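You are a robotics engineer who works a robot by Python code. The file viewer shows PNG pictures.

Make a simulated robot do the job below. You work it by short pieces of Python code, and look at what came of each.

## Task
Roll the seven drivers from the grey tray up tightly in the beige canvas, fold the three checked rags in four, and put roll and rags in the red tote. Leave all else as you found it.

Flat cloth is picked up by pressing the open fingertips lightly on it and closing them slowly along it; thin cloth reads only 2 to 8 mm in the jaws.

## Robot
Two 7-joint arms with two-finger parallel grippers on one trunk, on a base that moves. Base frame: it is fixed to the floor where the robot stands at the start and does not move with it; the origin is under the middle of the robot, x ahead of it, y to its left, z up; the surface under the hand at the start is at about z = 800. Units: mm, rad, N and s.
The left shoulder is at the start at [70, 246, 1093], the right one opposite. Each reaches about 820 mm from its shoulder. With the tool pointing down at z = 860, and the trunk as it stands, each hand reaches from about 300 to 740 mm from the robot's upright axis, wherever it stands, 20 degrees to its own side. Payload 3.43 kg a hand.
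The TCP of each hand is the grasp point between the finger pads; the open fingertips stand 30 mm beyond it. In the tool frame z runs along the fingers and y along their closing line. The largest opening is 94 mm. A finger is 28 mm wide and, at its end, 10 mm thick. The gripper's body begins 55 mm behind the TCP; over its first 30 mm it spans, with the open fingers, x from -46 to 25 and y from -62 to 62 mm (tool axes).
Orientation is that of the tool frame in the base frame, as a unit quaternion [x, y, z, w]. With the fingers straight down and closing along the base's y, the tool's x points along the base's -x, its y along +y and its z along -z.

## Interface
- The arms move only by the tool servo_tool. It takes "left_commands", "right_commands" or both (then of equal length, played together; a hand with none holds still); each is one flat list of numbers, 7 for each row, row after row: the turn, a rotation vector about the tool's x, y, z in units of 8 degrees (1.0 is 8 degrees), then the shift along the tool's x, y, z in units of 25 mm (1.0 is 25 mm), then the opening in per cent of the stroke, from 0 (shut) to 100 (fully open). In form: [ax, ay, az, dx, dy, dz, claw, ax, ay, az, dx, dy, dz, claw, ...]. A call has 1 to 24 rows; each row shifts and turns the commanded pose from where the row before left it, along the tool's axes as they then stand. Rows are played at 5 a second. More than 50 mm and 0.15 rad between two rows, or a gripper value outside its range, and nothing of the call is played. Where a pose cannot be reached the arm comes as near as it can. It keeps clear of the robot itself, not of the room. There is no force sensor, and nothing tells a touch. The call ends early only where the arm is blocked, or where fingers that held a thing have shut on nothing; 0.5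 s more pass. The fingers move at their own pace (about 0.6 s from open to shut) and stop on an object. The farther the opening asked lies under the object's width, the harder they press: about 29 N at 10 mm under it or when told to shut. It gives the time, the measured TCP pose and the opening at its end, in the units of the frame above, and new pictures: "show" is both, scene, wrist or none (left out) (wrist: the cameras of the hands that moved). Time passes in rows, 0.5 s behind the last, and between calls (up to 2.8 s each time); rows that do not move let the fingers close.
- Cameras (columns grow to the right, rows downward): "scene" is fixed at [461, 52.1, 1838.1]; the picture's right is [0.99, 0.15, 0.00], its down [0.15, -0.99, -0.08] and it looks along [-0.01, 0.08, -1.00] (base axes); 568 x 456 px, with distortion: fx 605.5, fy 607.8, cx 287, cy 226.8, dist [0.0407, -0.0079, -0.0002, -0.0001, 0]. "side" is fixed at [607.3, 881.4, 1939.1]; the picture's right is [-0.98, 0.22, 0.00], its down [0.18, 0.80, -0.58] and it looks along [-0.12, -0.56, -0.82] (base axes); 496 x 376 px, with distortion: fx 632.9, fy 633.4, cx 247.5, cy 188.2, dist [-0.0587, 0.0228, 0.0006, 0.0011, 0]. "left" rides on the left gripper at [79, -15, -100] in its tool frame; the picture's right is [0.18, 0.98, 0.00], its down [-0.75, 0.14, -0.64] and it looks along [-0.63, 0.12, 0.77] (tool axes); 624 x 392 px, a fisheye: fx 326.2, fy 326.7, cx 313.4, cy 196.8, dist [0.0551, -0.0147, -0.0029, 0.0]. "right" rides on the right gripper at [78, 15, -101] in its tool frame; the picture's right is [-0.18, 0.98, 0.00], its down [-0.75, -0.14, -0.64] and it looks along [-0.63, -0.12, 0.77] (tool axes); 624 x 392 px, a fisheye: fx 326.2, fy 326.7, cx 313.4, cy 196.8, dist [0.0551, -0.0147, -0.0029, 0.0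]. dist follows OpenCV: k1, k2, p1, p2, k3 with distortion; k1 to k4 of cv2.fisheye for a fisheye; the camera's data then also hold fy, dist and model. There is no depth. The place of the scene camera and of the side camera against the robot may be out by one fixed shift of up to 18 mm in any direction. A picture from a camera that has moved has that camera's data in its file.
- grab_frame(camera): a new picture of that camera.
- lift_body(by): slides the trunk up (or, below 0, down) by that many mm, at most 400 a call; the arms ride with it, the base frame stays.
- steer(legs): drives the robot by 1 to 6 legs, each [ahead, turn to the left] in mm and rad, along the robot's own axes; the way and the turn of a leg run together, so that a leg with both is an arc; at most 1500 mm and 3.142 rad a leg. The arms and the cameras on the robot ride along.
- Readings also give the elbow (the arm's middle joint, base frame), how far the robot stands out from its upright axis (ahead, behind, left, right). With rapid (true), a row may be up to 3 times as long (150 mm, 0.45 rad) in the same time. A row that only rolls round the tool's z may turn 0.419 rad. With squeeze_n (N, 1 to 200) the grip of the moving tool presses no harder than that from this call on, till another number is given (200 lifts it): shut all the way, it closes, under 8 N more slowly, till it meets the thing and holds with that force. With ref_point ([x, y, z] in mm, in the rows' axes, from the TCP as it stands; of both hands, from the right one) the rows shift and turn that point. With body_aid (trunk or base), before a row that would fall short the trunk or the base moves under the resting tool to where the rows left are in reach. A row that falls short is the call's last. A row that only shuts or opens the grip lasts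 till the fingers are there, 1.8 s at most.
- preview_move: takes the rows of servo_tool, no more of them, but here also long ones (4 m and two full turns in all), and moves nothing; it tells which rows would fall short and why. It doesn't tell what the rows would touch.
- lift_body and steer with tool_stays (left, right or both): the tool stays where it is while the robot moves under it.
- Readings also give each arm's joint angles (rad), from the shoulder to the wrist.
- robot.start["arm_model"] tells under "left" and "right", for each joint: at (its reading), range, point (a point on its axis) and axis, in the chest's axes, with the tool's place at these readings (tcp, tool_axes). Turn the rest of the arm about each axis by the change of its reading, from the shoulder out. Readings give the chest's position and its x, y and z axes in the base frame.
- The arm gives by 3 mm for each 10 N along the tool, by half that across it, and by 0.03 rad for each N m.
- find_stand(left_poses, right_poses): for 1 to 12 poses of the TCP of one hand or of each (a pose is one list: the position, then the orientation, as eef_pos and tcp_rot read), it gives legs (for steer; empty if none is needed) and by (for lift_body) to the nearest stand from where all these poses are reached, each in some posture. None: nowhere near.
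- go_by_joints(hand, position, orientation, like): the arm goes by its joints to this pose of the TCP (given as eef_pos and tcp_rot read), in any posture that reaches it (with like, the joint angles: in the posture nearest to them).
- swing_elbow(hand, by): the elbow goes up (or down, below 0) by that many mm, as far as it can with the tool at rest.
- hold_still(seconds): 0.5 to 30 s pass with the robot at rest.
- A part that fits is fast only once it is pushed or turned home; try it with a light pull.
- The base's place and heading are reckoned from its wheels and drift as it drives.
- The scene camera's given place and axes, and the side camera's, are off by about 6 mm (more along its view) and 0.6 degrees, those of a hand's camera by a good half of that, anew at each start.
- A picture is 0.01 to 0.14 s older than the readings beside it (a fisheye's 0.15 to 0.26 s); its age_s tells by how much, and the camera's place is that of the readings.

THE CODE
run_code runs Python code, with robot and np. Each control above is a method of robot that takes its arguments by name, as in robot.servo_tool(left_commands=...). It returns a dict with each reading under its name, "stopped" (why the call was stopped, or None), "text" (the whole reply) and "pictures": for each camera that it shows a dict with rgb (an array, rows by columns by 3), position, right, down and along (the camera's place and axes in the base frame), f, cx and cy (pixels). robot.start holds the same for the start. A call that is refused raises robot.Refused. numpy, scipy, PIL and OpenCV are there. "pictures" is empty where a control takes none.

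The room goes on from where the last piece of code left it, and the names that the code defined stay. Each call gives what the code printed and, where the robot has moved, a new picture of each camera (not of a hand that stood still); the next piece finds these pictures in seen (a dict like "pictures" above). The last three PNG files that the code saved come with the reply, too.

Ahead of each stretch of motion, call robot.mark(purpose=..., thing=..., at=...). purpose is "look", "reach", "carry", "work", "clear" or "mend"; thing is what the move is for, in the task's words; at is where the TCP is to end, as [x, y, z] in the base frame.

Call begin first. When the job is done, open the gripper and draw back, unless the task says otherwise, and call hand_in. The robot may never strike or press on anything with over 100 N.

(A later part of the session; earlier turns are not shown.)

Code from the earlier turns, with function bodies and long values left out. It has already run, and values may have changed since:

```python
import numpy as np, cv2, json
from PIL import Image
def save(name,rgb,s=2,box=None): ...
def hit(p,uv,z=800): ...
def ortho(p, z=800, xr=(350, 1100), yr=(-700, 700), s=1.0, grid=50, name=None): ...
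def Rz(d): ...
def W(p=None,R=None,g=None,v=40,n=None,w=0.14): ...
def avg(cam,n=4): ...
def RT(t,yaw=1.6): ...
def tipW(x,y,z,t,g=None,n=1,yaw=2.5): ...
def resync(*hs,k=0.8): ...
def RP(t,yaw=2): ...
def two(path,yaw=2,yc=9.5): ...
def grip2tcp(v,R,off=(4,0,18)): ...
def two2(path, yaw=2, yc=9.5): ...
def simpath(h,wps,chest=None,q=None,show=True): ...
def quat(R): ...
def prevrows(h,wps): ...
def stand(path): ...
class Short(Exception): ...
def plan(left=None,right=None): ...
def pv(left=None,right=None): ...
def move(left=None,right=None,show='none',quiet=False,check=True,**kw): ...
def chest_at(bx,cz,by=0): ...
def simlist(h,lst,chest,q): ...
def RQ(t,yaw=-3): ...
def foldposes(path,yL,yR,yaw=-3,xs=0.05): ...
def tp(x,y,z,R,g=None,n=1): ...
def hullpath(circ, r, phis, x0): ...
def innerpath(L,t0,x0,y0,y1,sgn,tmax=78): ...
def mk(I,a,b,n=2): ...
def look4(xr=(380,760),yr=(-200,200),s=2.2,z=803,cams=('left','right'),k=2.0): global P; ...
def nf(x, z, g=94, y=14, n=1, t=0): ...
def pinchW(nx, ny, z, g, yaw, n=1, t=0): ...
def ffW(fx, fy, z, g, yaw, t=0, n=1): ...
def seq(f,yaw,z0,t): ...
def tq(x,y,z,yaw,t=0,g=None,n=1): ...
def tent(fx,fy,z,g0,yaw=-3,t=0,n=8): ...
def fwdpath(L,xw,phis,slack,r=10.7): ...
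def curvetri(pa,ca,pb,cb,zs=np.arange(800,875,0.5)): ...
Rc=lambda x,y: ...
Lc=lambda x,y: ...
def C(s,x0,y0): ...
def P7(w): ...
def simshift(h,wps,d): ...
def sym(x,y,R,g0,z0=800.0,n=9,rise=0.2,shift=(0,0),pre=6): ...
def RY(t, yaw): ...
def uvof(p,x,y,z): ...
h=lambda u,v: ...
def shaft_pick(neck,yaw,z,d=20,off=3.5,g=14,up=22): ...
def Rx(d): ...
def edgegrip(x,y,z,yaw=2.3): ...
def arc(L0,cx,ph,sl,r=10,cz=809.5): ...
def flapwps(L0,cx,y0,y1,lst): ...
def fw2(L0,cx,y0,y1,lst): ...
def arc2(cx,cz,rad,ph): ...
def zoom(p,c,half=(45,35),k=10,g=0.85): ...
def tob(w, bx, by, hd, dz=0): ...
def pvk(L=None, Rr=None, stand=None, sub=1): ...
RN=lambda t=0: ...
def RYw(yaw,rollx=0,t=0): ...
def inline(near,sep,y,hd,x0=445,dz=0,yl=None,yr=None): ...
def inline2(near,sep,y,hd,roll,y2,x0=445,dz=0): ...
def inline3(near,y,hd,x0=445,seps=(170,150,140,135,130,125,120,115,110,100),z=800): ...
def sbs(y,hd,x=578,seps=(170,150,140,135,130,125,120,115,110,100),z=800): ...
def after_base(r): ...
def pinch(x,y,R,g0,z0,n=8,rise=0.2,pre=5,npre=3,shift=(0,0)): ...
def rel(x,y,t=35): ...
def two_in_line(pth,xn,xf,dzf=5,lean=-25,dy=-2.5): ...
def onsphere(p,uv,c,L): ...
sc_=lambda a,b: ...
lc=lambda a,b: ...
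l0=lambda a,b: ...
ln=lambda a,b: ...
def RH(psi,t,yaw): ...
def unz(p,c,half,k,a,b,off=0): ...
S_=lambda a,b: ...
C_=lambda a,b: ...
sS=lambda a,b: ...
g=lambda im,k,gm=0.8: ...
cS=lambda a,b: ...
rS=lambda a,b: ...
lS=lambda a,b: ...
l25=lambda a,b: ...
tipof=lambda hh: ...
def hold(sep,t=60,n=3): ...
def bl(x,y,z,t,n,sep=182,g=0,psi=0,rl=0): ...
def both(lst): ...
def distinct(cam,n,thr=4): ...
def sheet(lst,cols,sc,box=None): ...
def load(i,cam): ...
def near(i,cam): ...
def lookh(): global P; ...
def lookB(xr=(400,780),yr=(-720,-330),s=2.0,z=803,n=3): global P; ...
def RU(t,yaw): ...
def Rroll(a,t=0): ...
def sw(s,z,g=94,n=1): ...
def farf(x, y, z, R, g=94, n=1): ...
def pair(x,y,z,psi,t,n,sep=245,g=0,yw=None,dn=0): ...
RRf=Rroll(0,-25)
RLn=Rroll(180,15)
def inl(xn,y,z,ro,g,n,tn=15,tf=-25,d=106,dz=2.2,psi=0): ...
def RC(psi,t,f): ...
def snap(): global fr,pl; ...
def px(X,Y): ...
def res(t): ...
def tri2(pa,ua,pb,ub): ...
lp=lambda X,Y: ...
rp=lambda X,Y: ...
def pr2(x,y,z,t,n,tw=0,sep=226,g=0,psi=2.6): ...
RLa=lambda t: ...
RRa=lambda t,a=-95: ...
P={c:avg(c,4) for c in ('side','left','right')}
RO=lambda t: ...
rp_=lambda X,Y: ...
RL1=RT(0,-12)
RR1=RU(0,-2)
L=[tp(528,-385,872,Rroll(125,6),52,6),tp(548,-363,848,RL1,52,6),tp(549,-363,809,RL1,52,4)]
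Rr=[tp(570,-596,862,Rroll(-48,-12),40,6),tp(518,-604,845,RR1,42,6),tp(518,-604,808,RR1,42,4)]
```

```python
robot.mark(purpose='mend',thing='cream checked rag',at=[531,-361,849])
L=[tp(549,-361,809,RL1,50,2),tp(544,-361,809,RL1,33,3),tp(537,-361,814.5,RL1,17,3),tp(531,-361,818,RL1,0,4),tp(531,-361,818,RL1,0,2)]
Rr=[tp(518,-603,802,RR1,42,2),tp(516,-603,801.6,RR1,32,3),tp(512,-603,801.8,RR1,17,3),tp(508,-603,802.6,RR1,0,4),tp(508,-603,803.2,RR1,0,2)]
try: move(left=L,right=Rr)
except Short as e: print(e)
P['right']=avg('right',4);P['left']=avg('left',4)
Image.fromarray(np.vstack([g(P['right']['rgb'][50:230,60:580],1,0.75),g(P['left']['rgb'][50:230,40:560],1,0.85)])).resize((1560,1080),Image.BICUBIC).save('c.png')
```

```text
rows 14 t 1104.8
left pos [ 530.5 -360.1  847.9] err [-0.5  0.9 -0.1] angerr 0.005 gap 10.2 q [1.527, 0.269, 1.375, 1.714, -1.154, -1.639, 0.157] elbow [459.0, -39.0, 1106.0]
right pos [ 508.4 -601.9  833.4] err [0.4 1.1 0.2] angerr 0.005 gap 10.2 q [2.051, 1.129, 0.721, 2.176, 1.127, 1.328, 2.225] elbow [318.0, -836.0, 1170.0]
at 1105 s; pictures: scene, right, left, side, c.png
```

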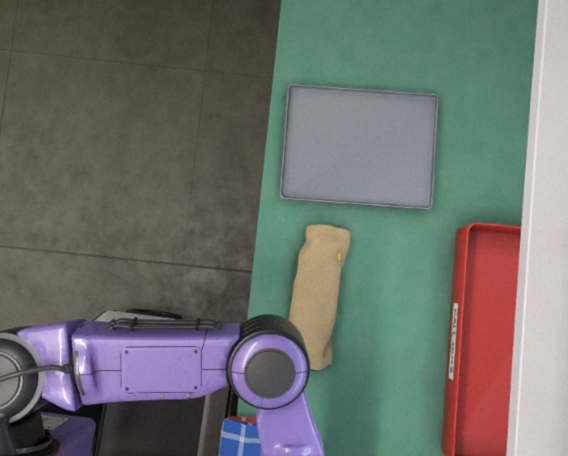

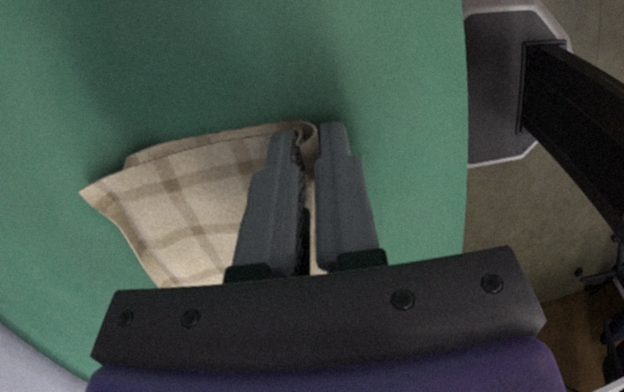

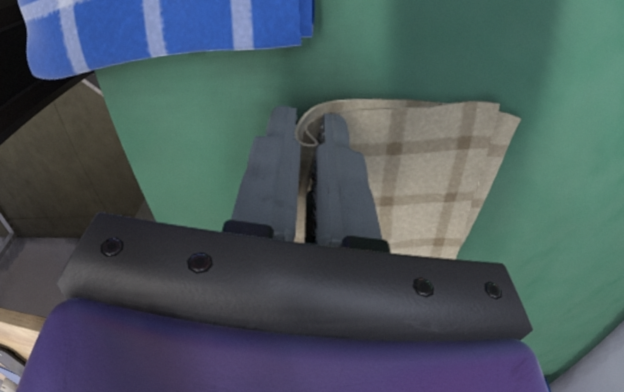

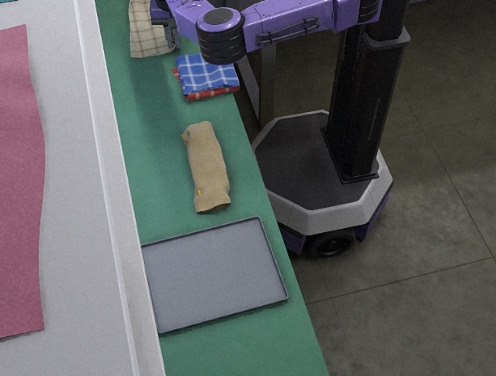

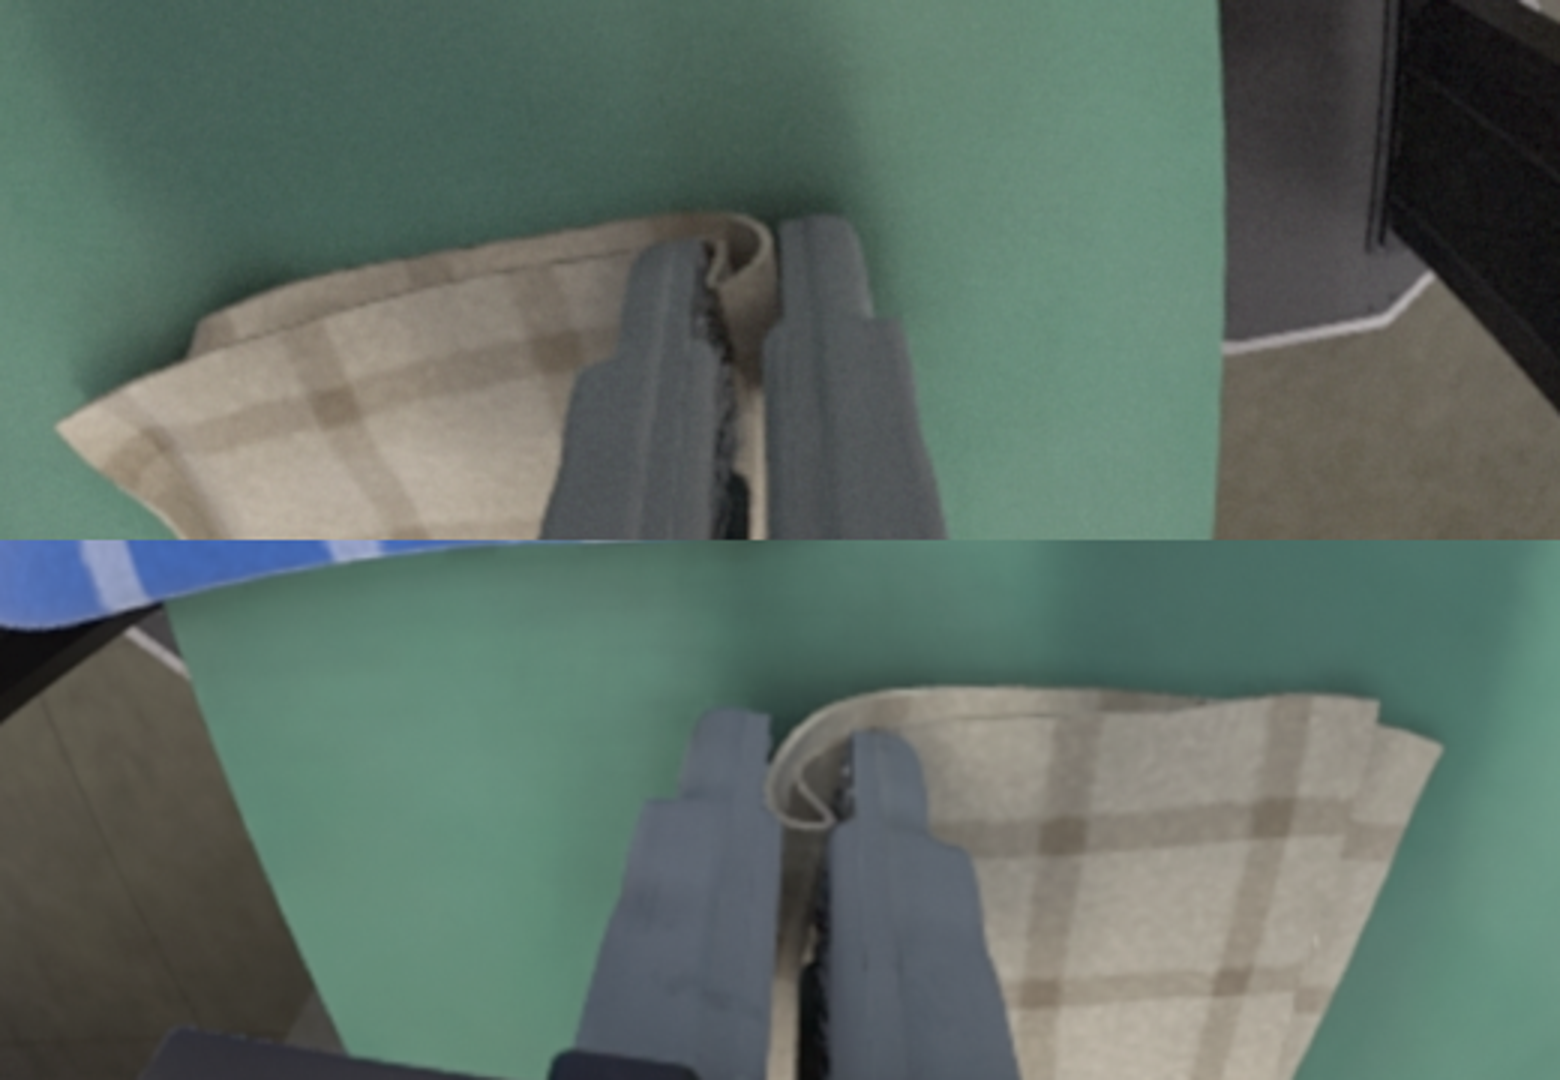

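```python
move(left=[W(g=0,n=3)],right=[W(g=0,n=3)])
P['right']=avg('right',4);P['left']=avg('left',4)
Image.fromarray(np.vstack([g(P['right']['rgb'][50:230,60:580],1,0.75),g(P['left']['rgb'][50:230,40:560],1,0.85)])).resize((1560,1080),Image.BICUBIC).save('c.png')
```

```text
rows 3 t 1105.5
left pos [ 530.6 -360.2  847.9] err [-0.4  0.8 -0.1] angerr 0.005 gap 10.2 q [1.527, 0.269, 1.375, 1.714, -1.155, -1.639, 0.157] elbow [459.0, -39.0, 1106.0]
right pos [ 508.5 -602.   833.1] err [ 0.5  1.  -0.1] angerr 0.005 gap 10.2 q [2.051, 1.129, 0.721, 2.176, 1.126, 1.326, 2.225] elbow [318.0, -836.0, 1170.0]
at 1106 s; pictures: scene, side, c.png
```

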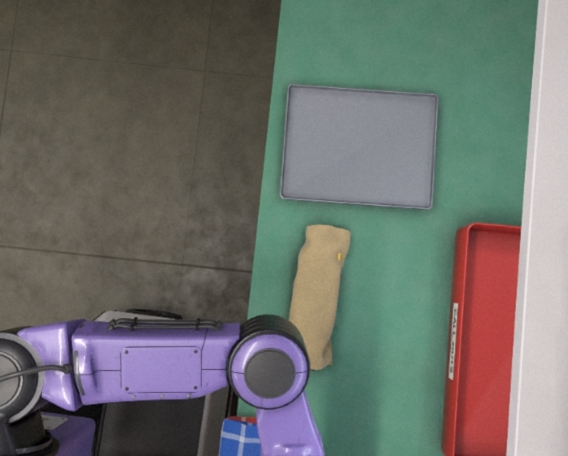

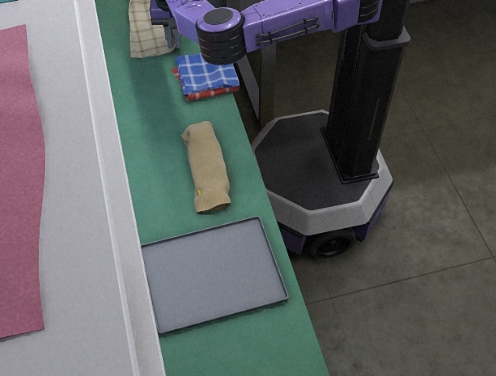

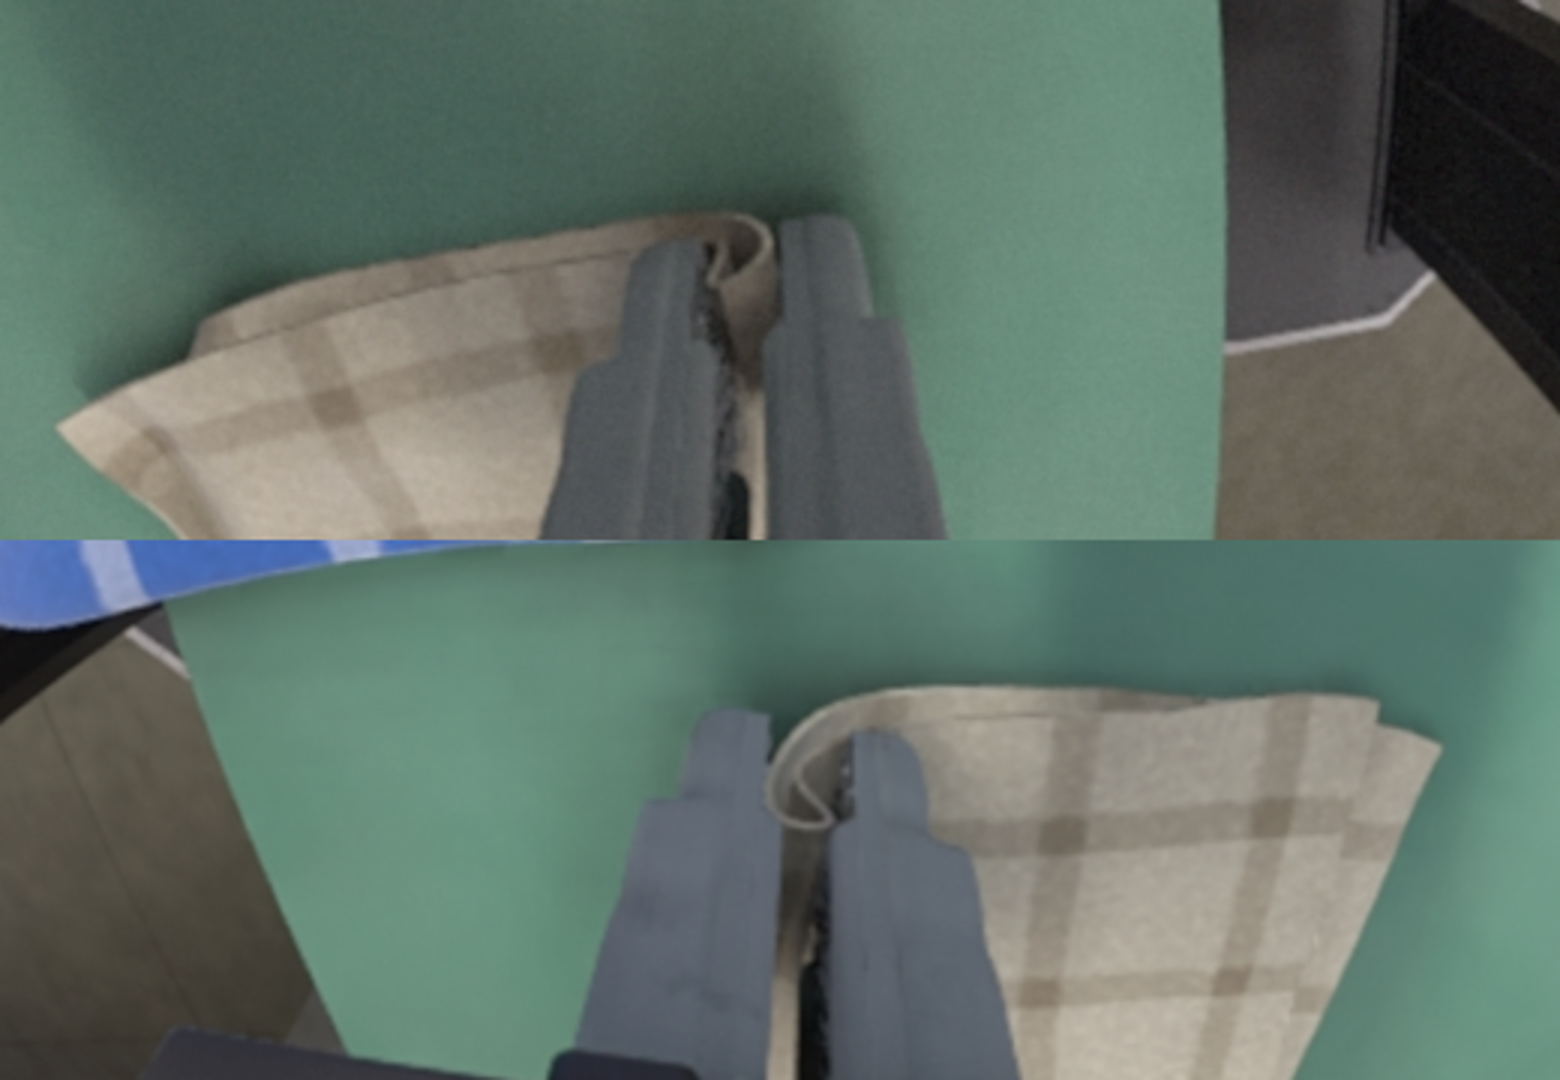

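```python
robot.mark(purpose='mend',thing='cream checked rag',at=[492,-358,840])
L=[tp(519,-360,818,RT(12,-6),0,3),tp(503,-358,813,RT(23,-2),0,4)]
Rr=[tp(504,-602,809,RU(10,-2),0,3),tp(494,-601,811,RU(18,-2),0,4)]
try: move(left=L,right=Rr)
except Short as e: print(e)
lookB((460,720),(-650,-310),2.4)
Image.fromarray(np.vstack([g(P['right']['rgb'][50:230,60:580],1,0.75),g(P['left']['rgb'][50:230,40:560],1,0.85)])).resize((1560,1080),Image.BICUBIC).save('b.png')
```

```text
rows 7 t 1107.5
left pos [ 491.5 -356.9  840.9] err [0.2 0.7 0.3] angerr 0.006 gap 10.2 q [1.606, 0.271, 1.229, 2.063, -1.621, -1.618, 0.773] elbow [459.0, -37.0, 1122.0]
right pos [ 485.1 -599.6  839.3] err [ 0.4  1.1 -0.2] angerr 0.002 gap 10.1 q [2.129, 1.367, 0.602, 2.463, 0.62, 1.307, 2.468] elbow [260.0, -863.0, 1141.0]
at 1108 s; pictures: scene, right, left, side, c.png, b.png
```

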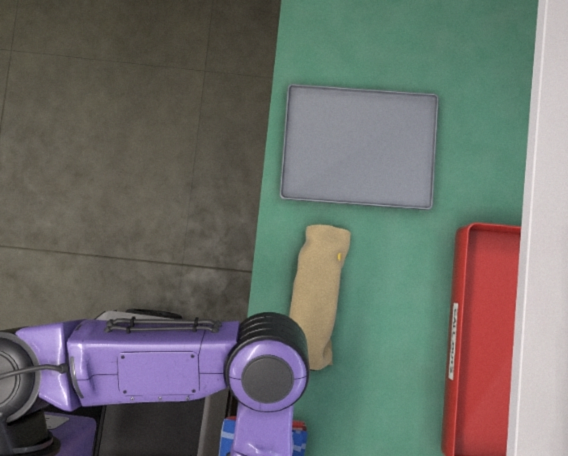

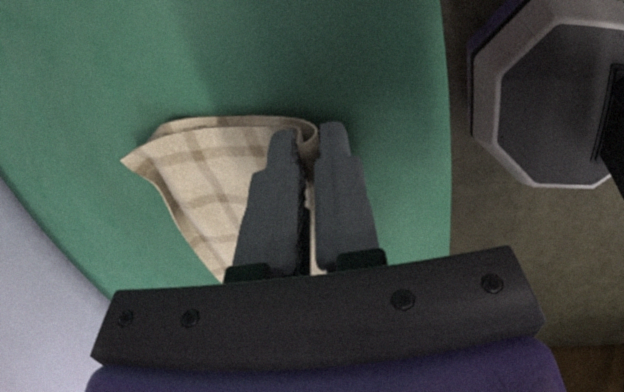

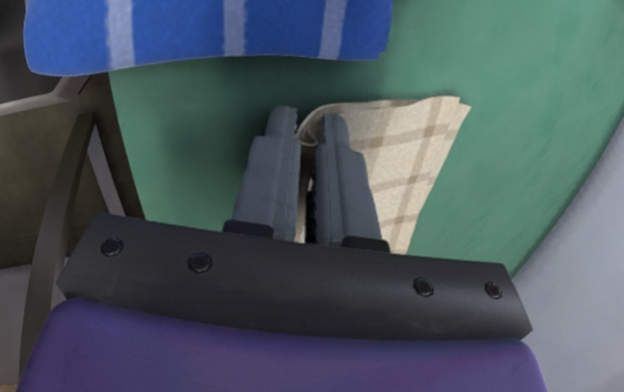

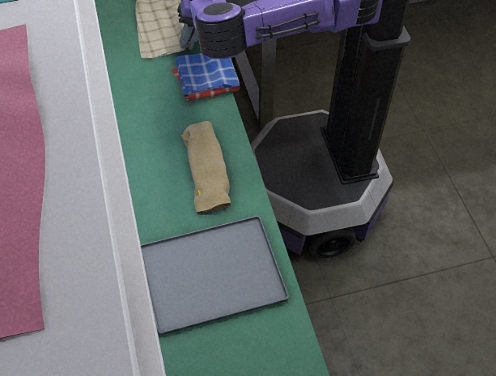

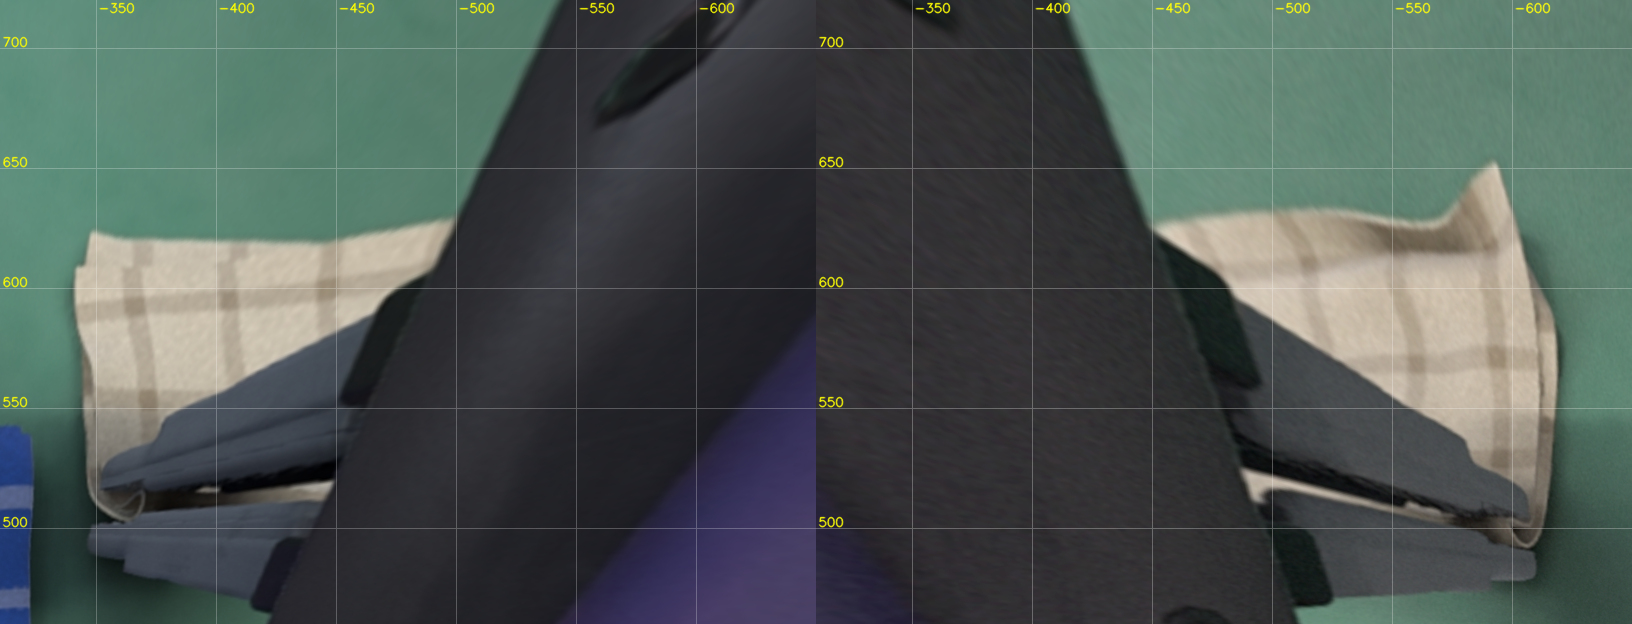

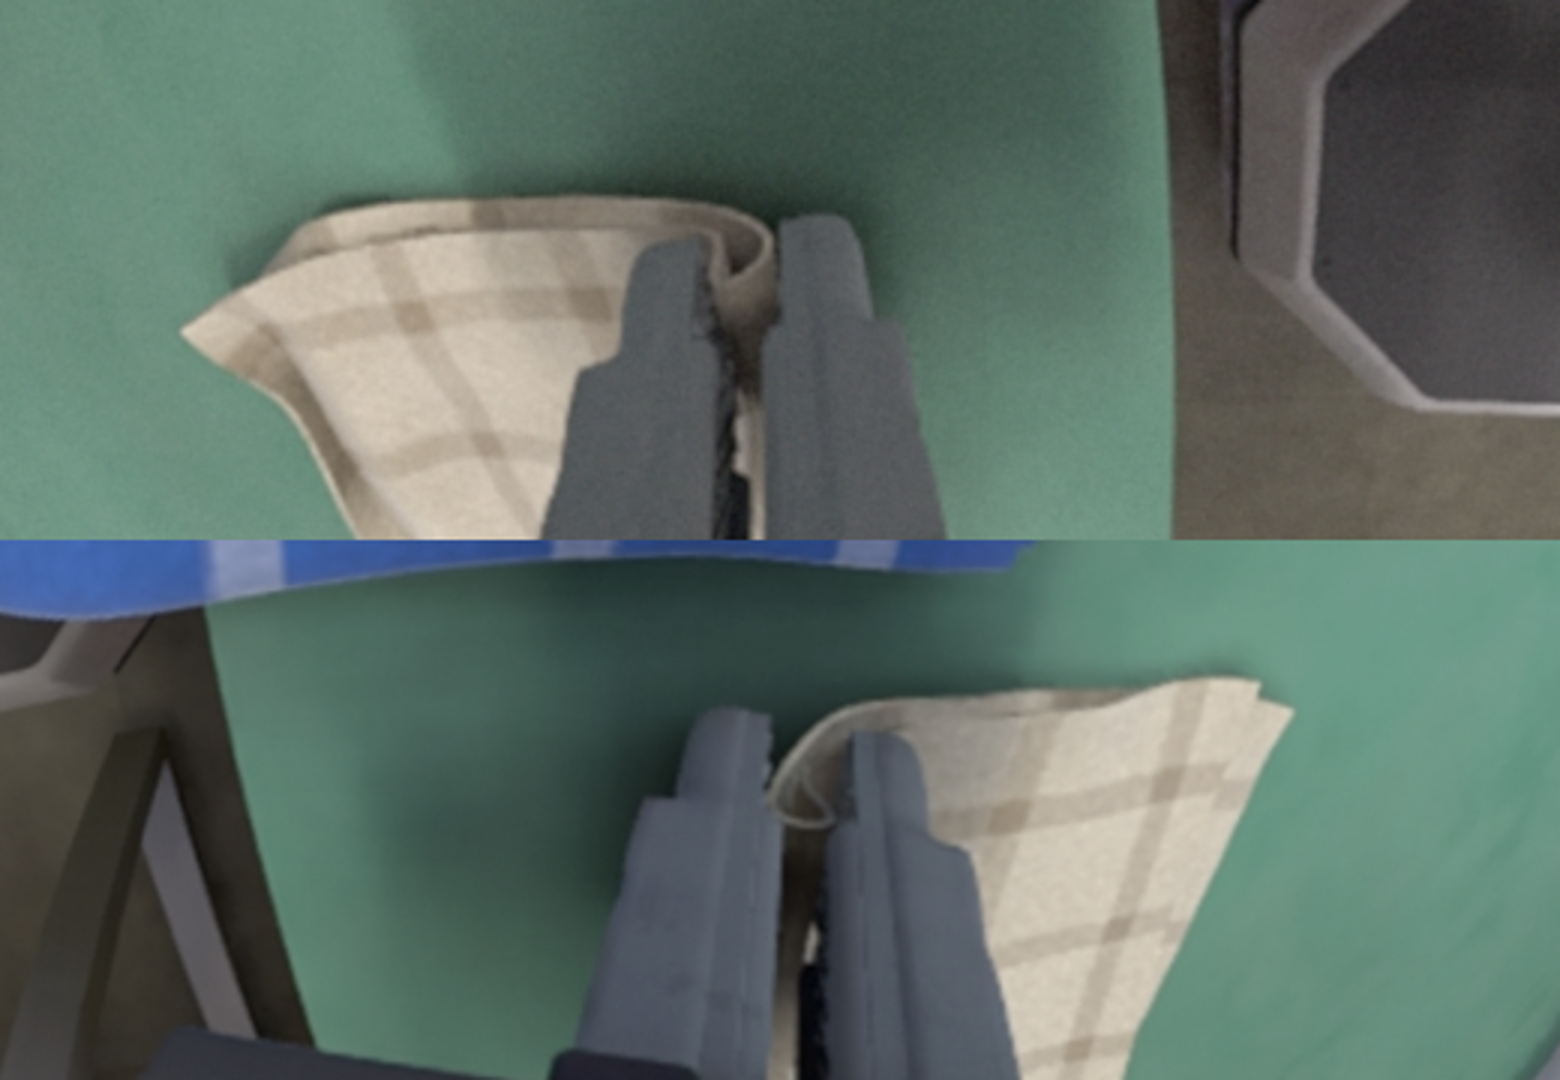

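```python
robot.mark(purpose='clear',thing='cream checked rag',at=[470,-358,874])
L=[tp(499,-358,812,RT(20,-2),17,2),tp(482,-358,813,RT(16,-2),21,3),tp(474,-360,845,RT(10,0),30,3)]
Rr=[tp(490,-601,810,RU(15,-2),17,2),tp(474,-601,812,RU(10,-2),21,3),tp(470,-601,845,RU(5,0),30,3)]
L2=[tp(488,-392,876,Rroll(130,14),42,6),tp(499,-468,862,Rroll(172,15),48,6),tp(503,-478,845,RLn,48,2)]
R2=[tp(555,-580,880,Rroll(-50,-4),42,6),tp(616,-492,868,Rroll(-8,-22),48,6),tp(620,-478,845,RRf,48,2)]
print(pv(L+L2,Rr+R2))
move(left=L,right=Rr,quiet=True)
robot.mark(purpose='reach',thing='cream checked rag',at=[495,-478,874])
move(left=L2,right=R2);resync('left','right',k=1)
lookB((450,690),(-650,-310),2.4,n=6)
save('a.png',g(P['right']['rgb'],1,0.7),3.2,(40,20,600,260));save('l.png',g(P['left']['rgb'],1,0.9),3,(10,20,600,260))
```

```text
every row is in reach
rows 14 t 1113.2
left pos [ 494.9 -476.9  873.9] err [-0.3  1.1 -0.1] angerr 0.003 gap 47.8 q [1.784, -0.157, 1.239, 1.609, -1.206, -1.478, 2.199] elbow [451.0, -161.0, 1172.0]
right pos [ 632.9 -477.7  872. ] err [ 0.2  0.3 -0.2] angerr 0.003 gap 47.7 q [1.805, 0.344, 0.925, 1.196, 1.723, 1.81, 0.059] elbow [457.0, -656.0, 1169.0]
at 1113 s; pictures: scene, right, left, side, c.png, a.png, l.png
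```

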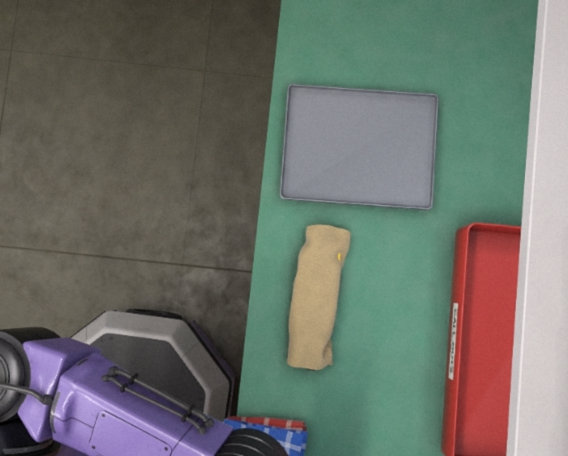

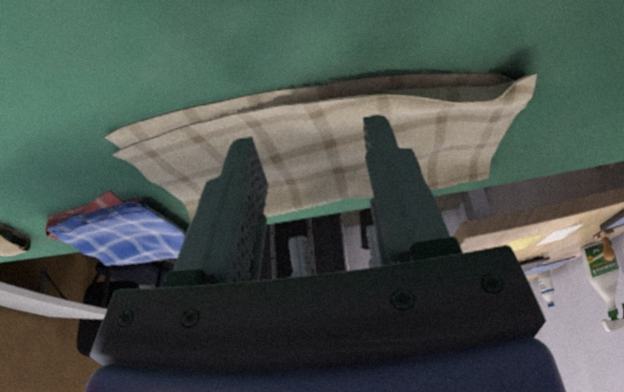

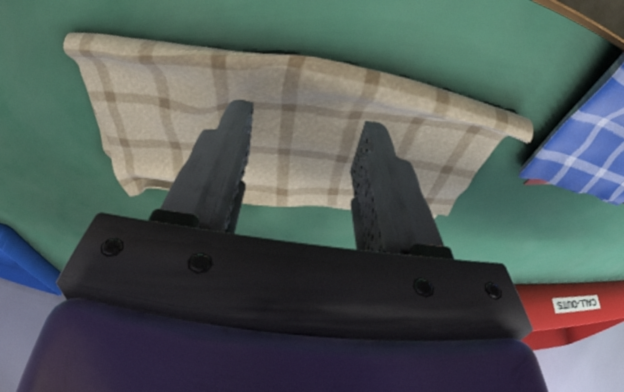

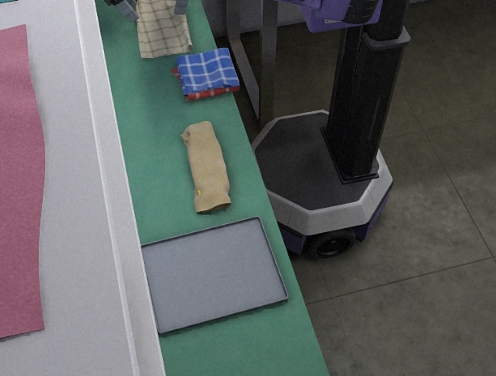

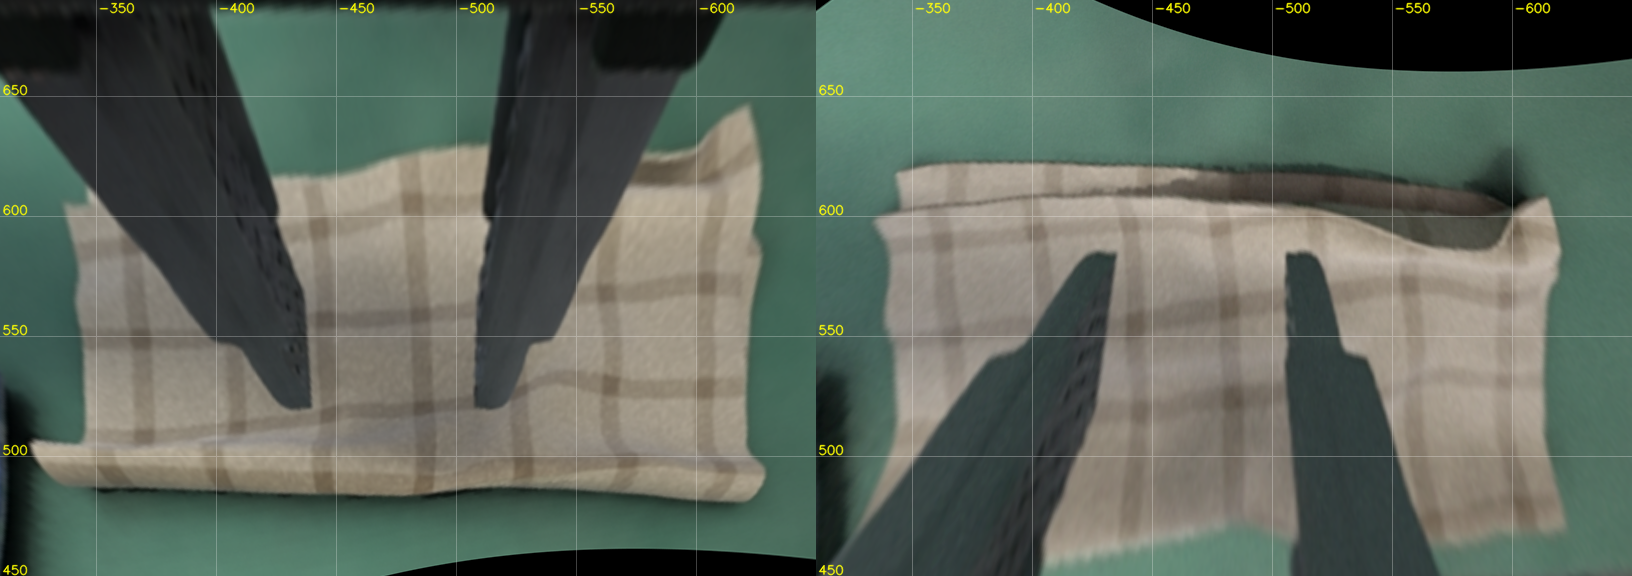

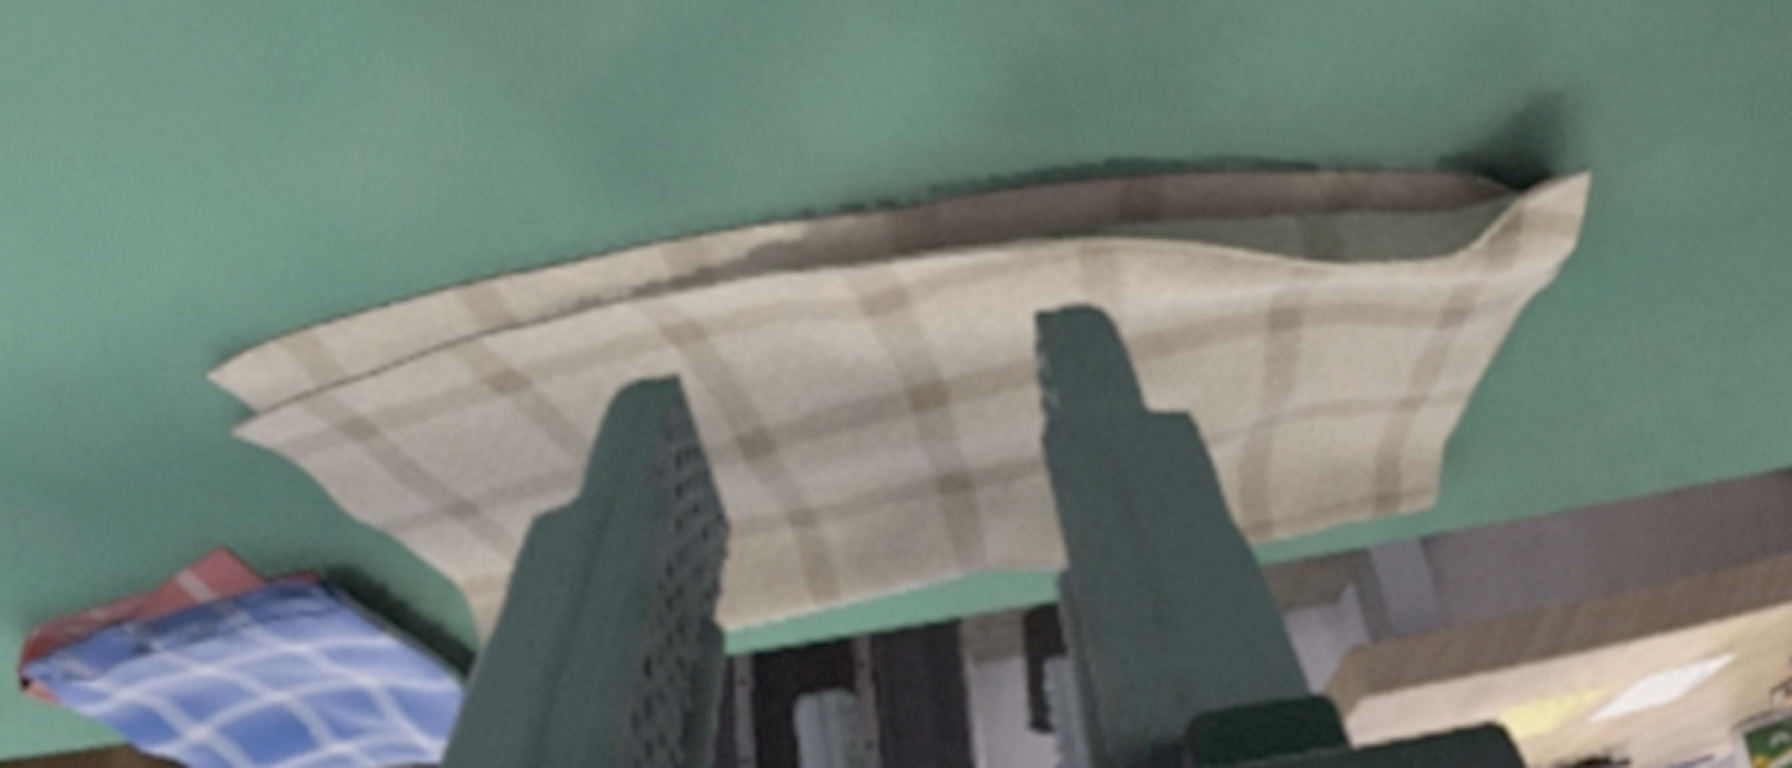

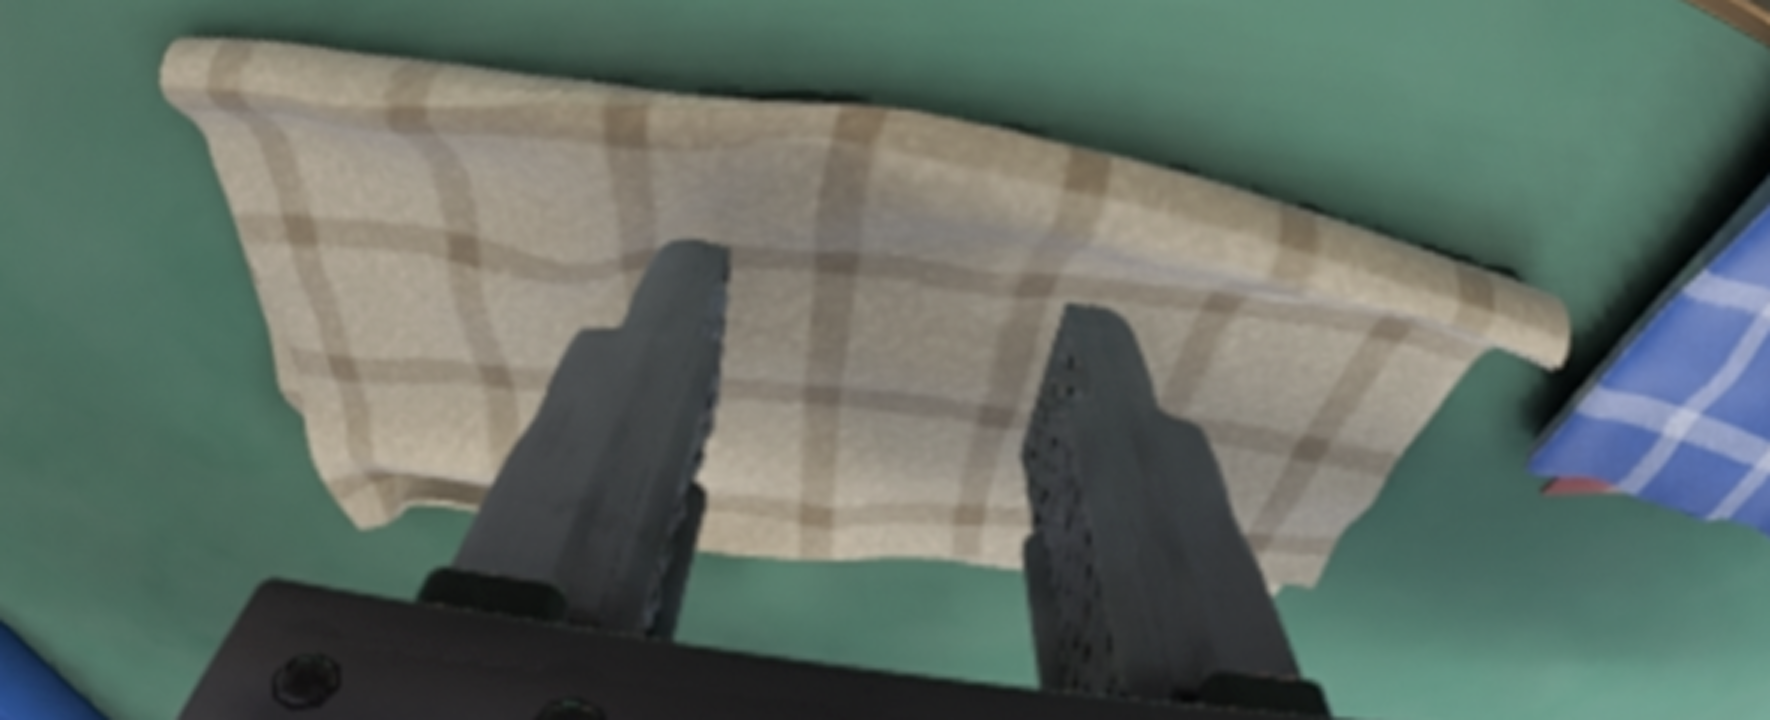

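```python
ym=-483
L=[tp(502,ym,820,RLn,52,3),tp(502,ym,808,RLn,52,2),tp(502,ym,806,RLn,52,1)]
Rr=[tp(598,ym,824,RRf,54,3),tp(594,ym,810,RRf,54,2),tp(594,ym,806.2,RRf,54,2),tp(577,ym,806.2,RRf,54,5),tp(578,ym,815,RRf,54,2),tp(597,ym,817,RRf,54,2)]
print(pv(L,Rr))
robot.mark(purpose='work',thing='cream checked rag',at=[610,ym,844])
move(left=L,right=Rr)
P['right']=avg('right',8)
save('a.png',g(P['right']['rgb'],1,0.7),5,(160,50,480,200))
Image.fromarray(g(ortho(P['right'],802,(570,650),(-570,-400),7,grid=10),1,0.7)).save('c.png')
```

```text
every row is in reach
rows 16 t 1116.9
left pos [ 494.5 -483.4  835.6] err [ 0.3 -0.4  0.6] angerr 0.002 gap 50.9 q [1.707, -0.202, 1.182, 1.552, -1.286, -1.426, 2.196] elbow [451.0, -173.0, 1148.0]
right pos [ 609.6 -482.1  845. ] err [-0.1  0.9  0.8] angerr 0.001 gap 53.8 q [1.778, 0.405, 0.929, 1.316, 1.71, 1.71, 0.155] elbow [454.0, -673.0, 1161.0]
at 1117 s; pictures: scene, right, left, side, a.png, c.png
```

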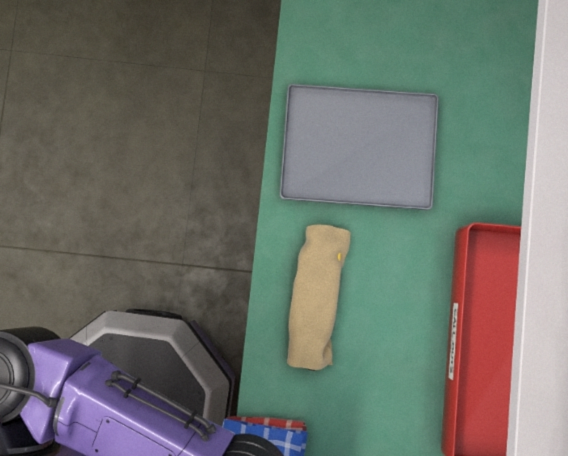

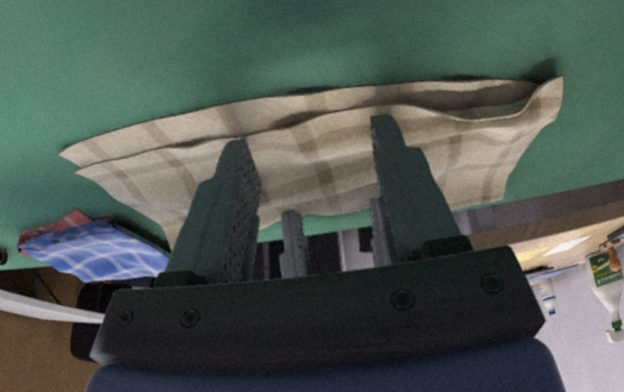

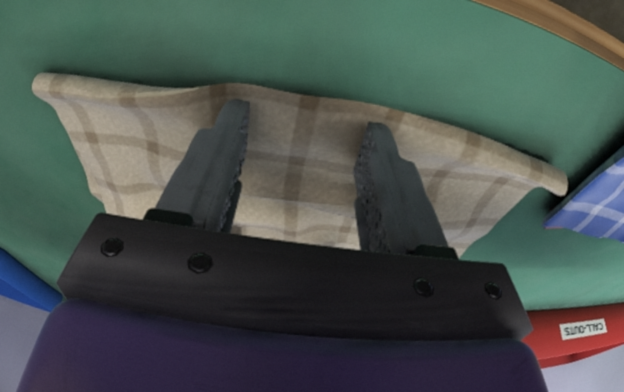

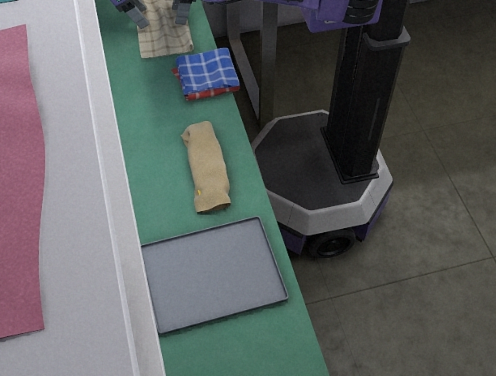

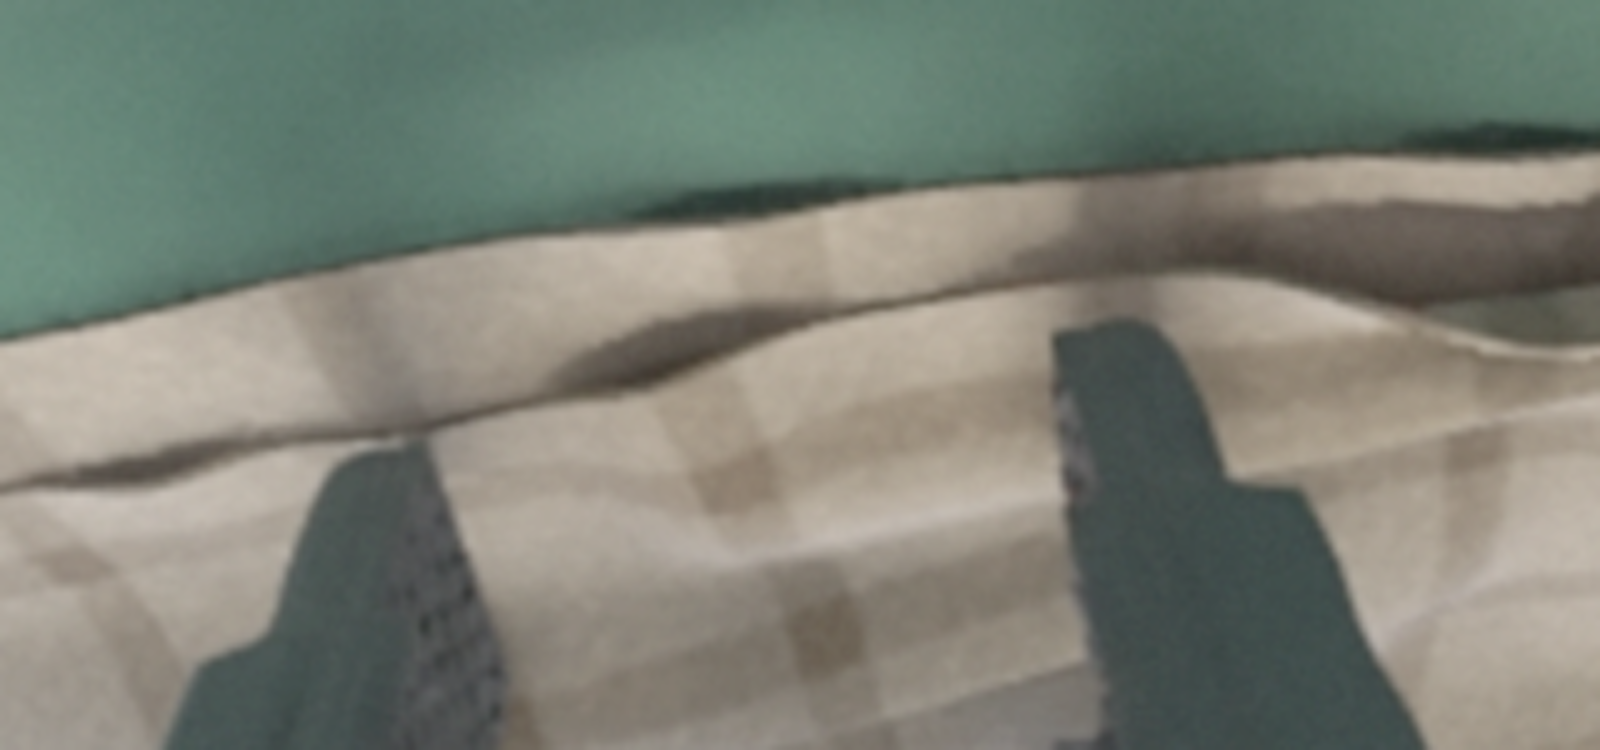

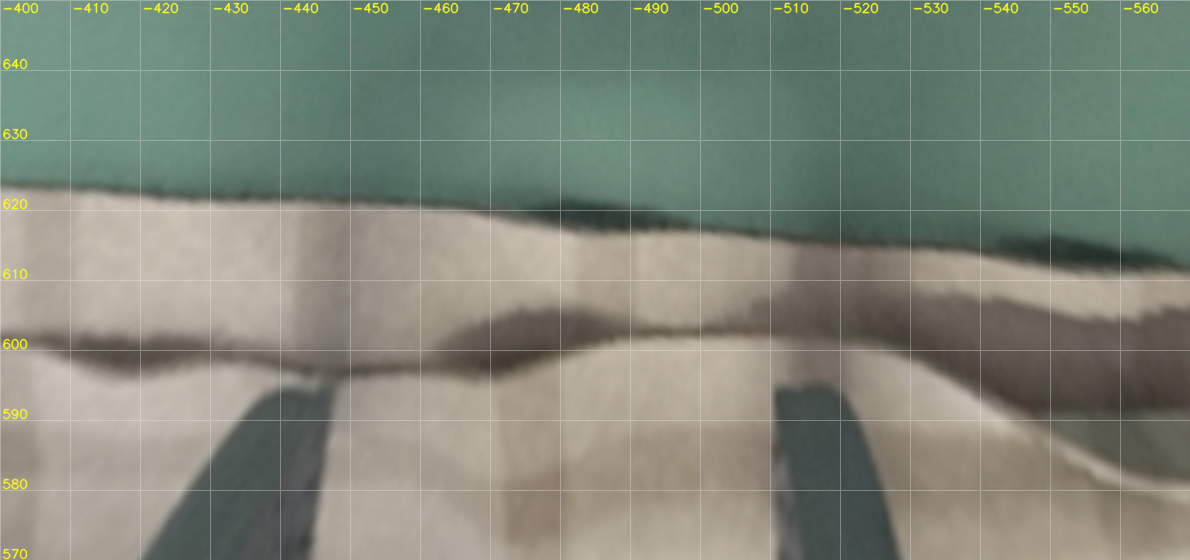

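```python
resync('right',k=0.6)
ym=-482
RF2=Rz(-3.5)@Rroll(0,-12)
L=[tp(502,ym,806,RLn,51,3)]+pinch(502,ym,RLn,51,803.2,n=8,rise=0.25,pre=1.2,npre=2)
Rr=[tp(600,ym,814,RF2,54,3)]+pinch(601,ym,RF2,54,802.0,n=8,rise=0.25,pre=4,npre=2)
print(pv(L,Rr))
robot.mark(purpose='reach',thing='cream checked rag',at=[607,ym,832])
try: move(left=L,right=Rr)
except Short as e: print(e)
print(tipof('left'),tipof('right'))
P['right']=avg('right',6);P['left']=avg('left',4)
Image.fromarray(np.vstack([g(P['right']['rgb'][50:230,60:580],1,0.7),g(P['left']['rgb'][50:230,40:560],1,0.75)])).resize((1560,1080),Image.BICUBIC).save('c.png')
save('a.png',g(P['right']['rgb'],1,0.65),10,(250,90,380,180))
```

```text
every row is in reach
rows 17 t 1123.2
left pos [ 494.  -482.5  834.3] err [-0.2 -0.5  0.7] angerr 0.003 gap 2.9 q [1.712, -0.204, 1.175, 1.557, -1.29, -1.415, 2.199] elbow [451.0, -173.0, 1149.0]
right pos [ 607.  -482.   833.8] err [-0.2  0.4  1. ] angerr 0.006 gap 3.5 q [1.815, 0.517, 0.944, 1.543, 1.6, 1.44, 0.482] elbow [441.0, -703.0, 1169.0]
[ 501.79516094 -482.55950505  805.33050009] [ 600.62699972 -481.62223188  804.48716734]
at 1123 s; pictures: scene, right, left, side, c.png, a.png
```

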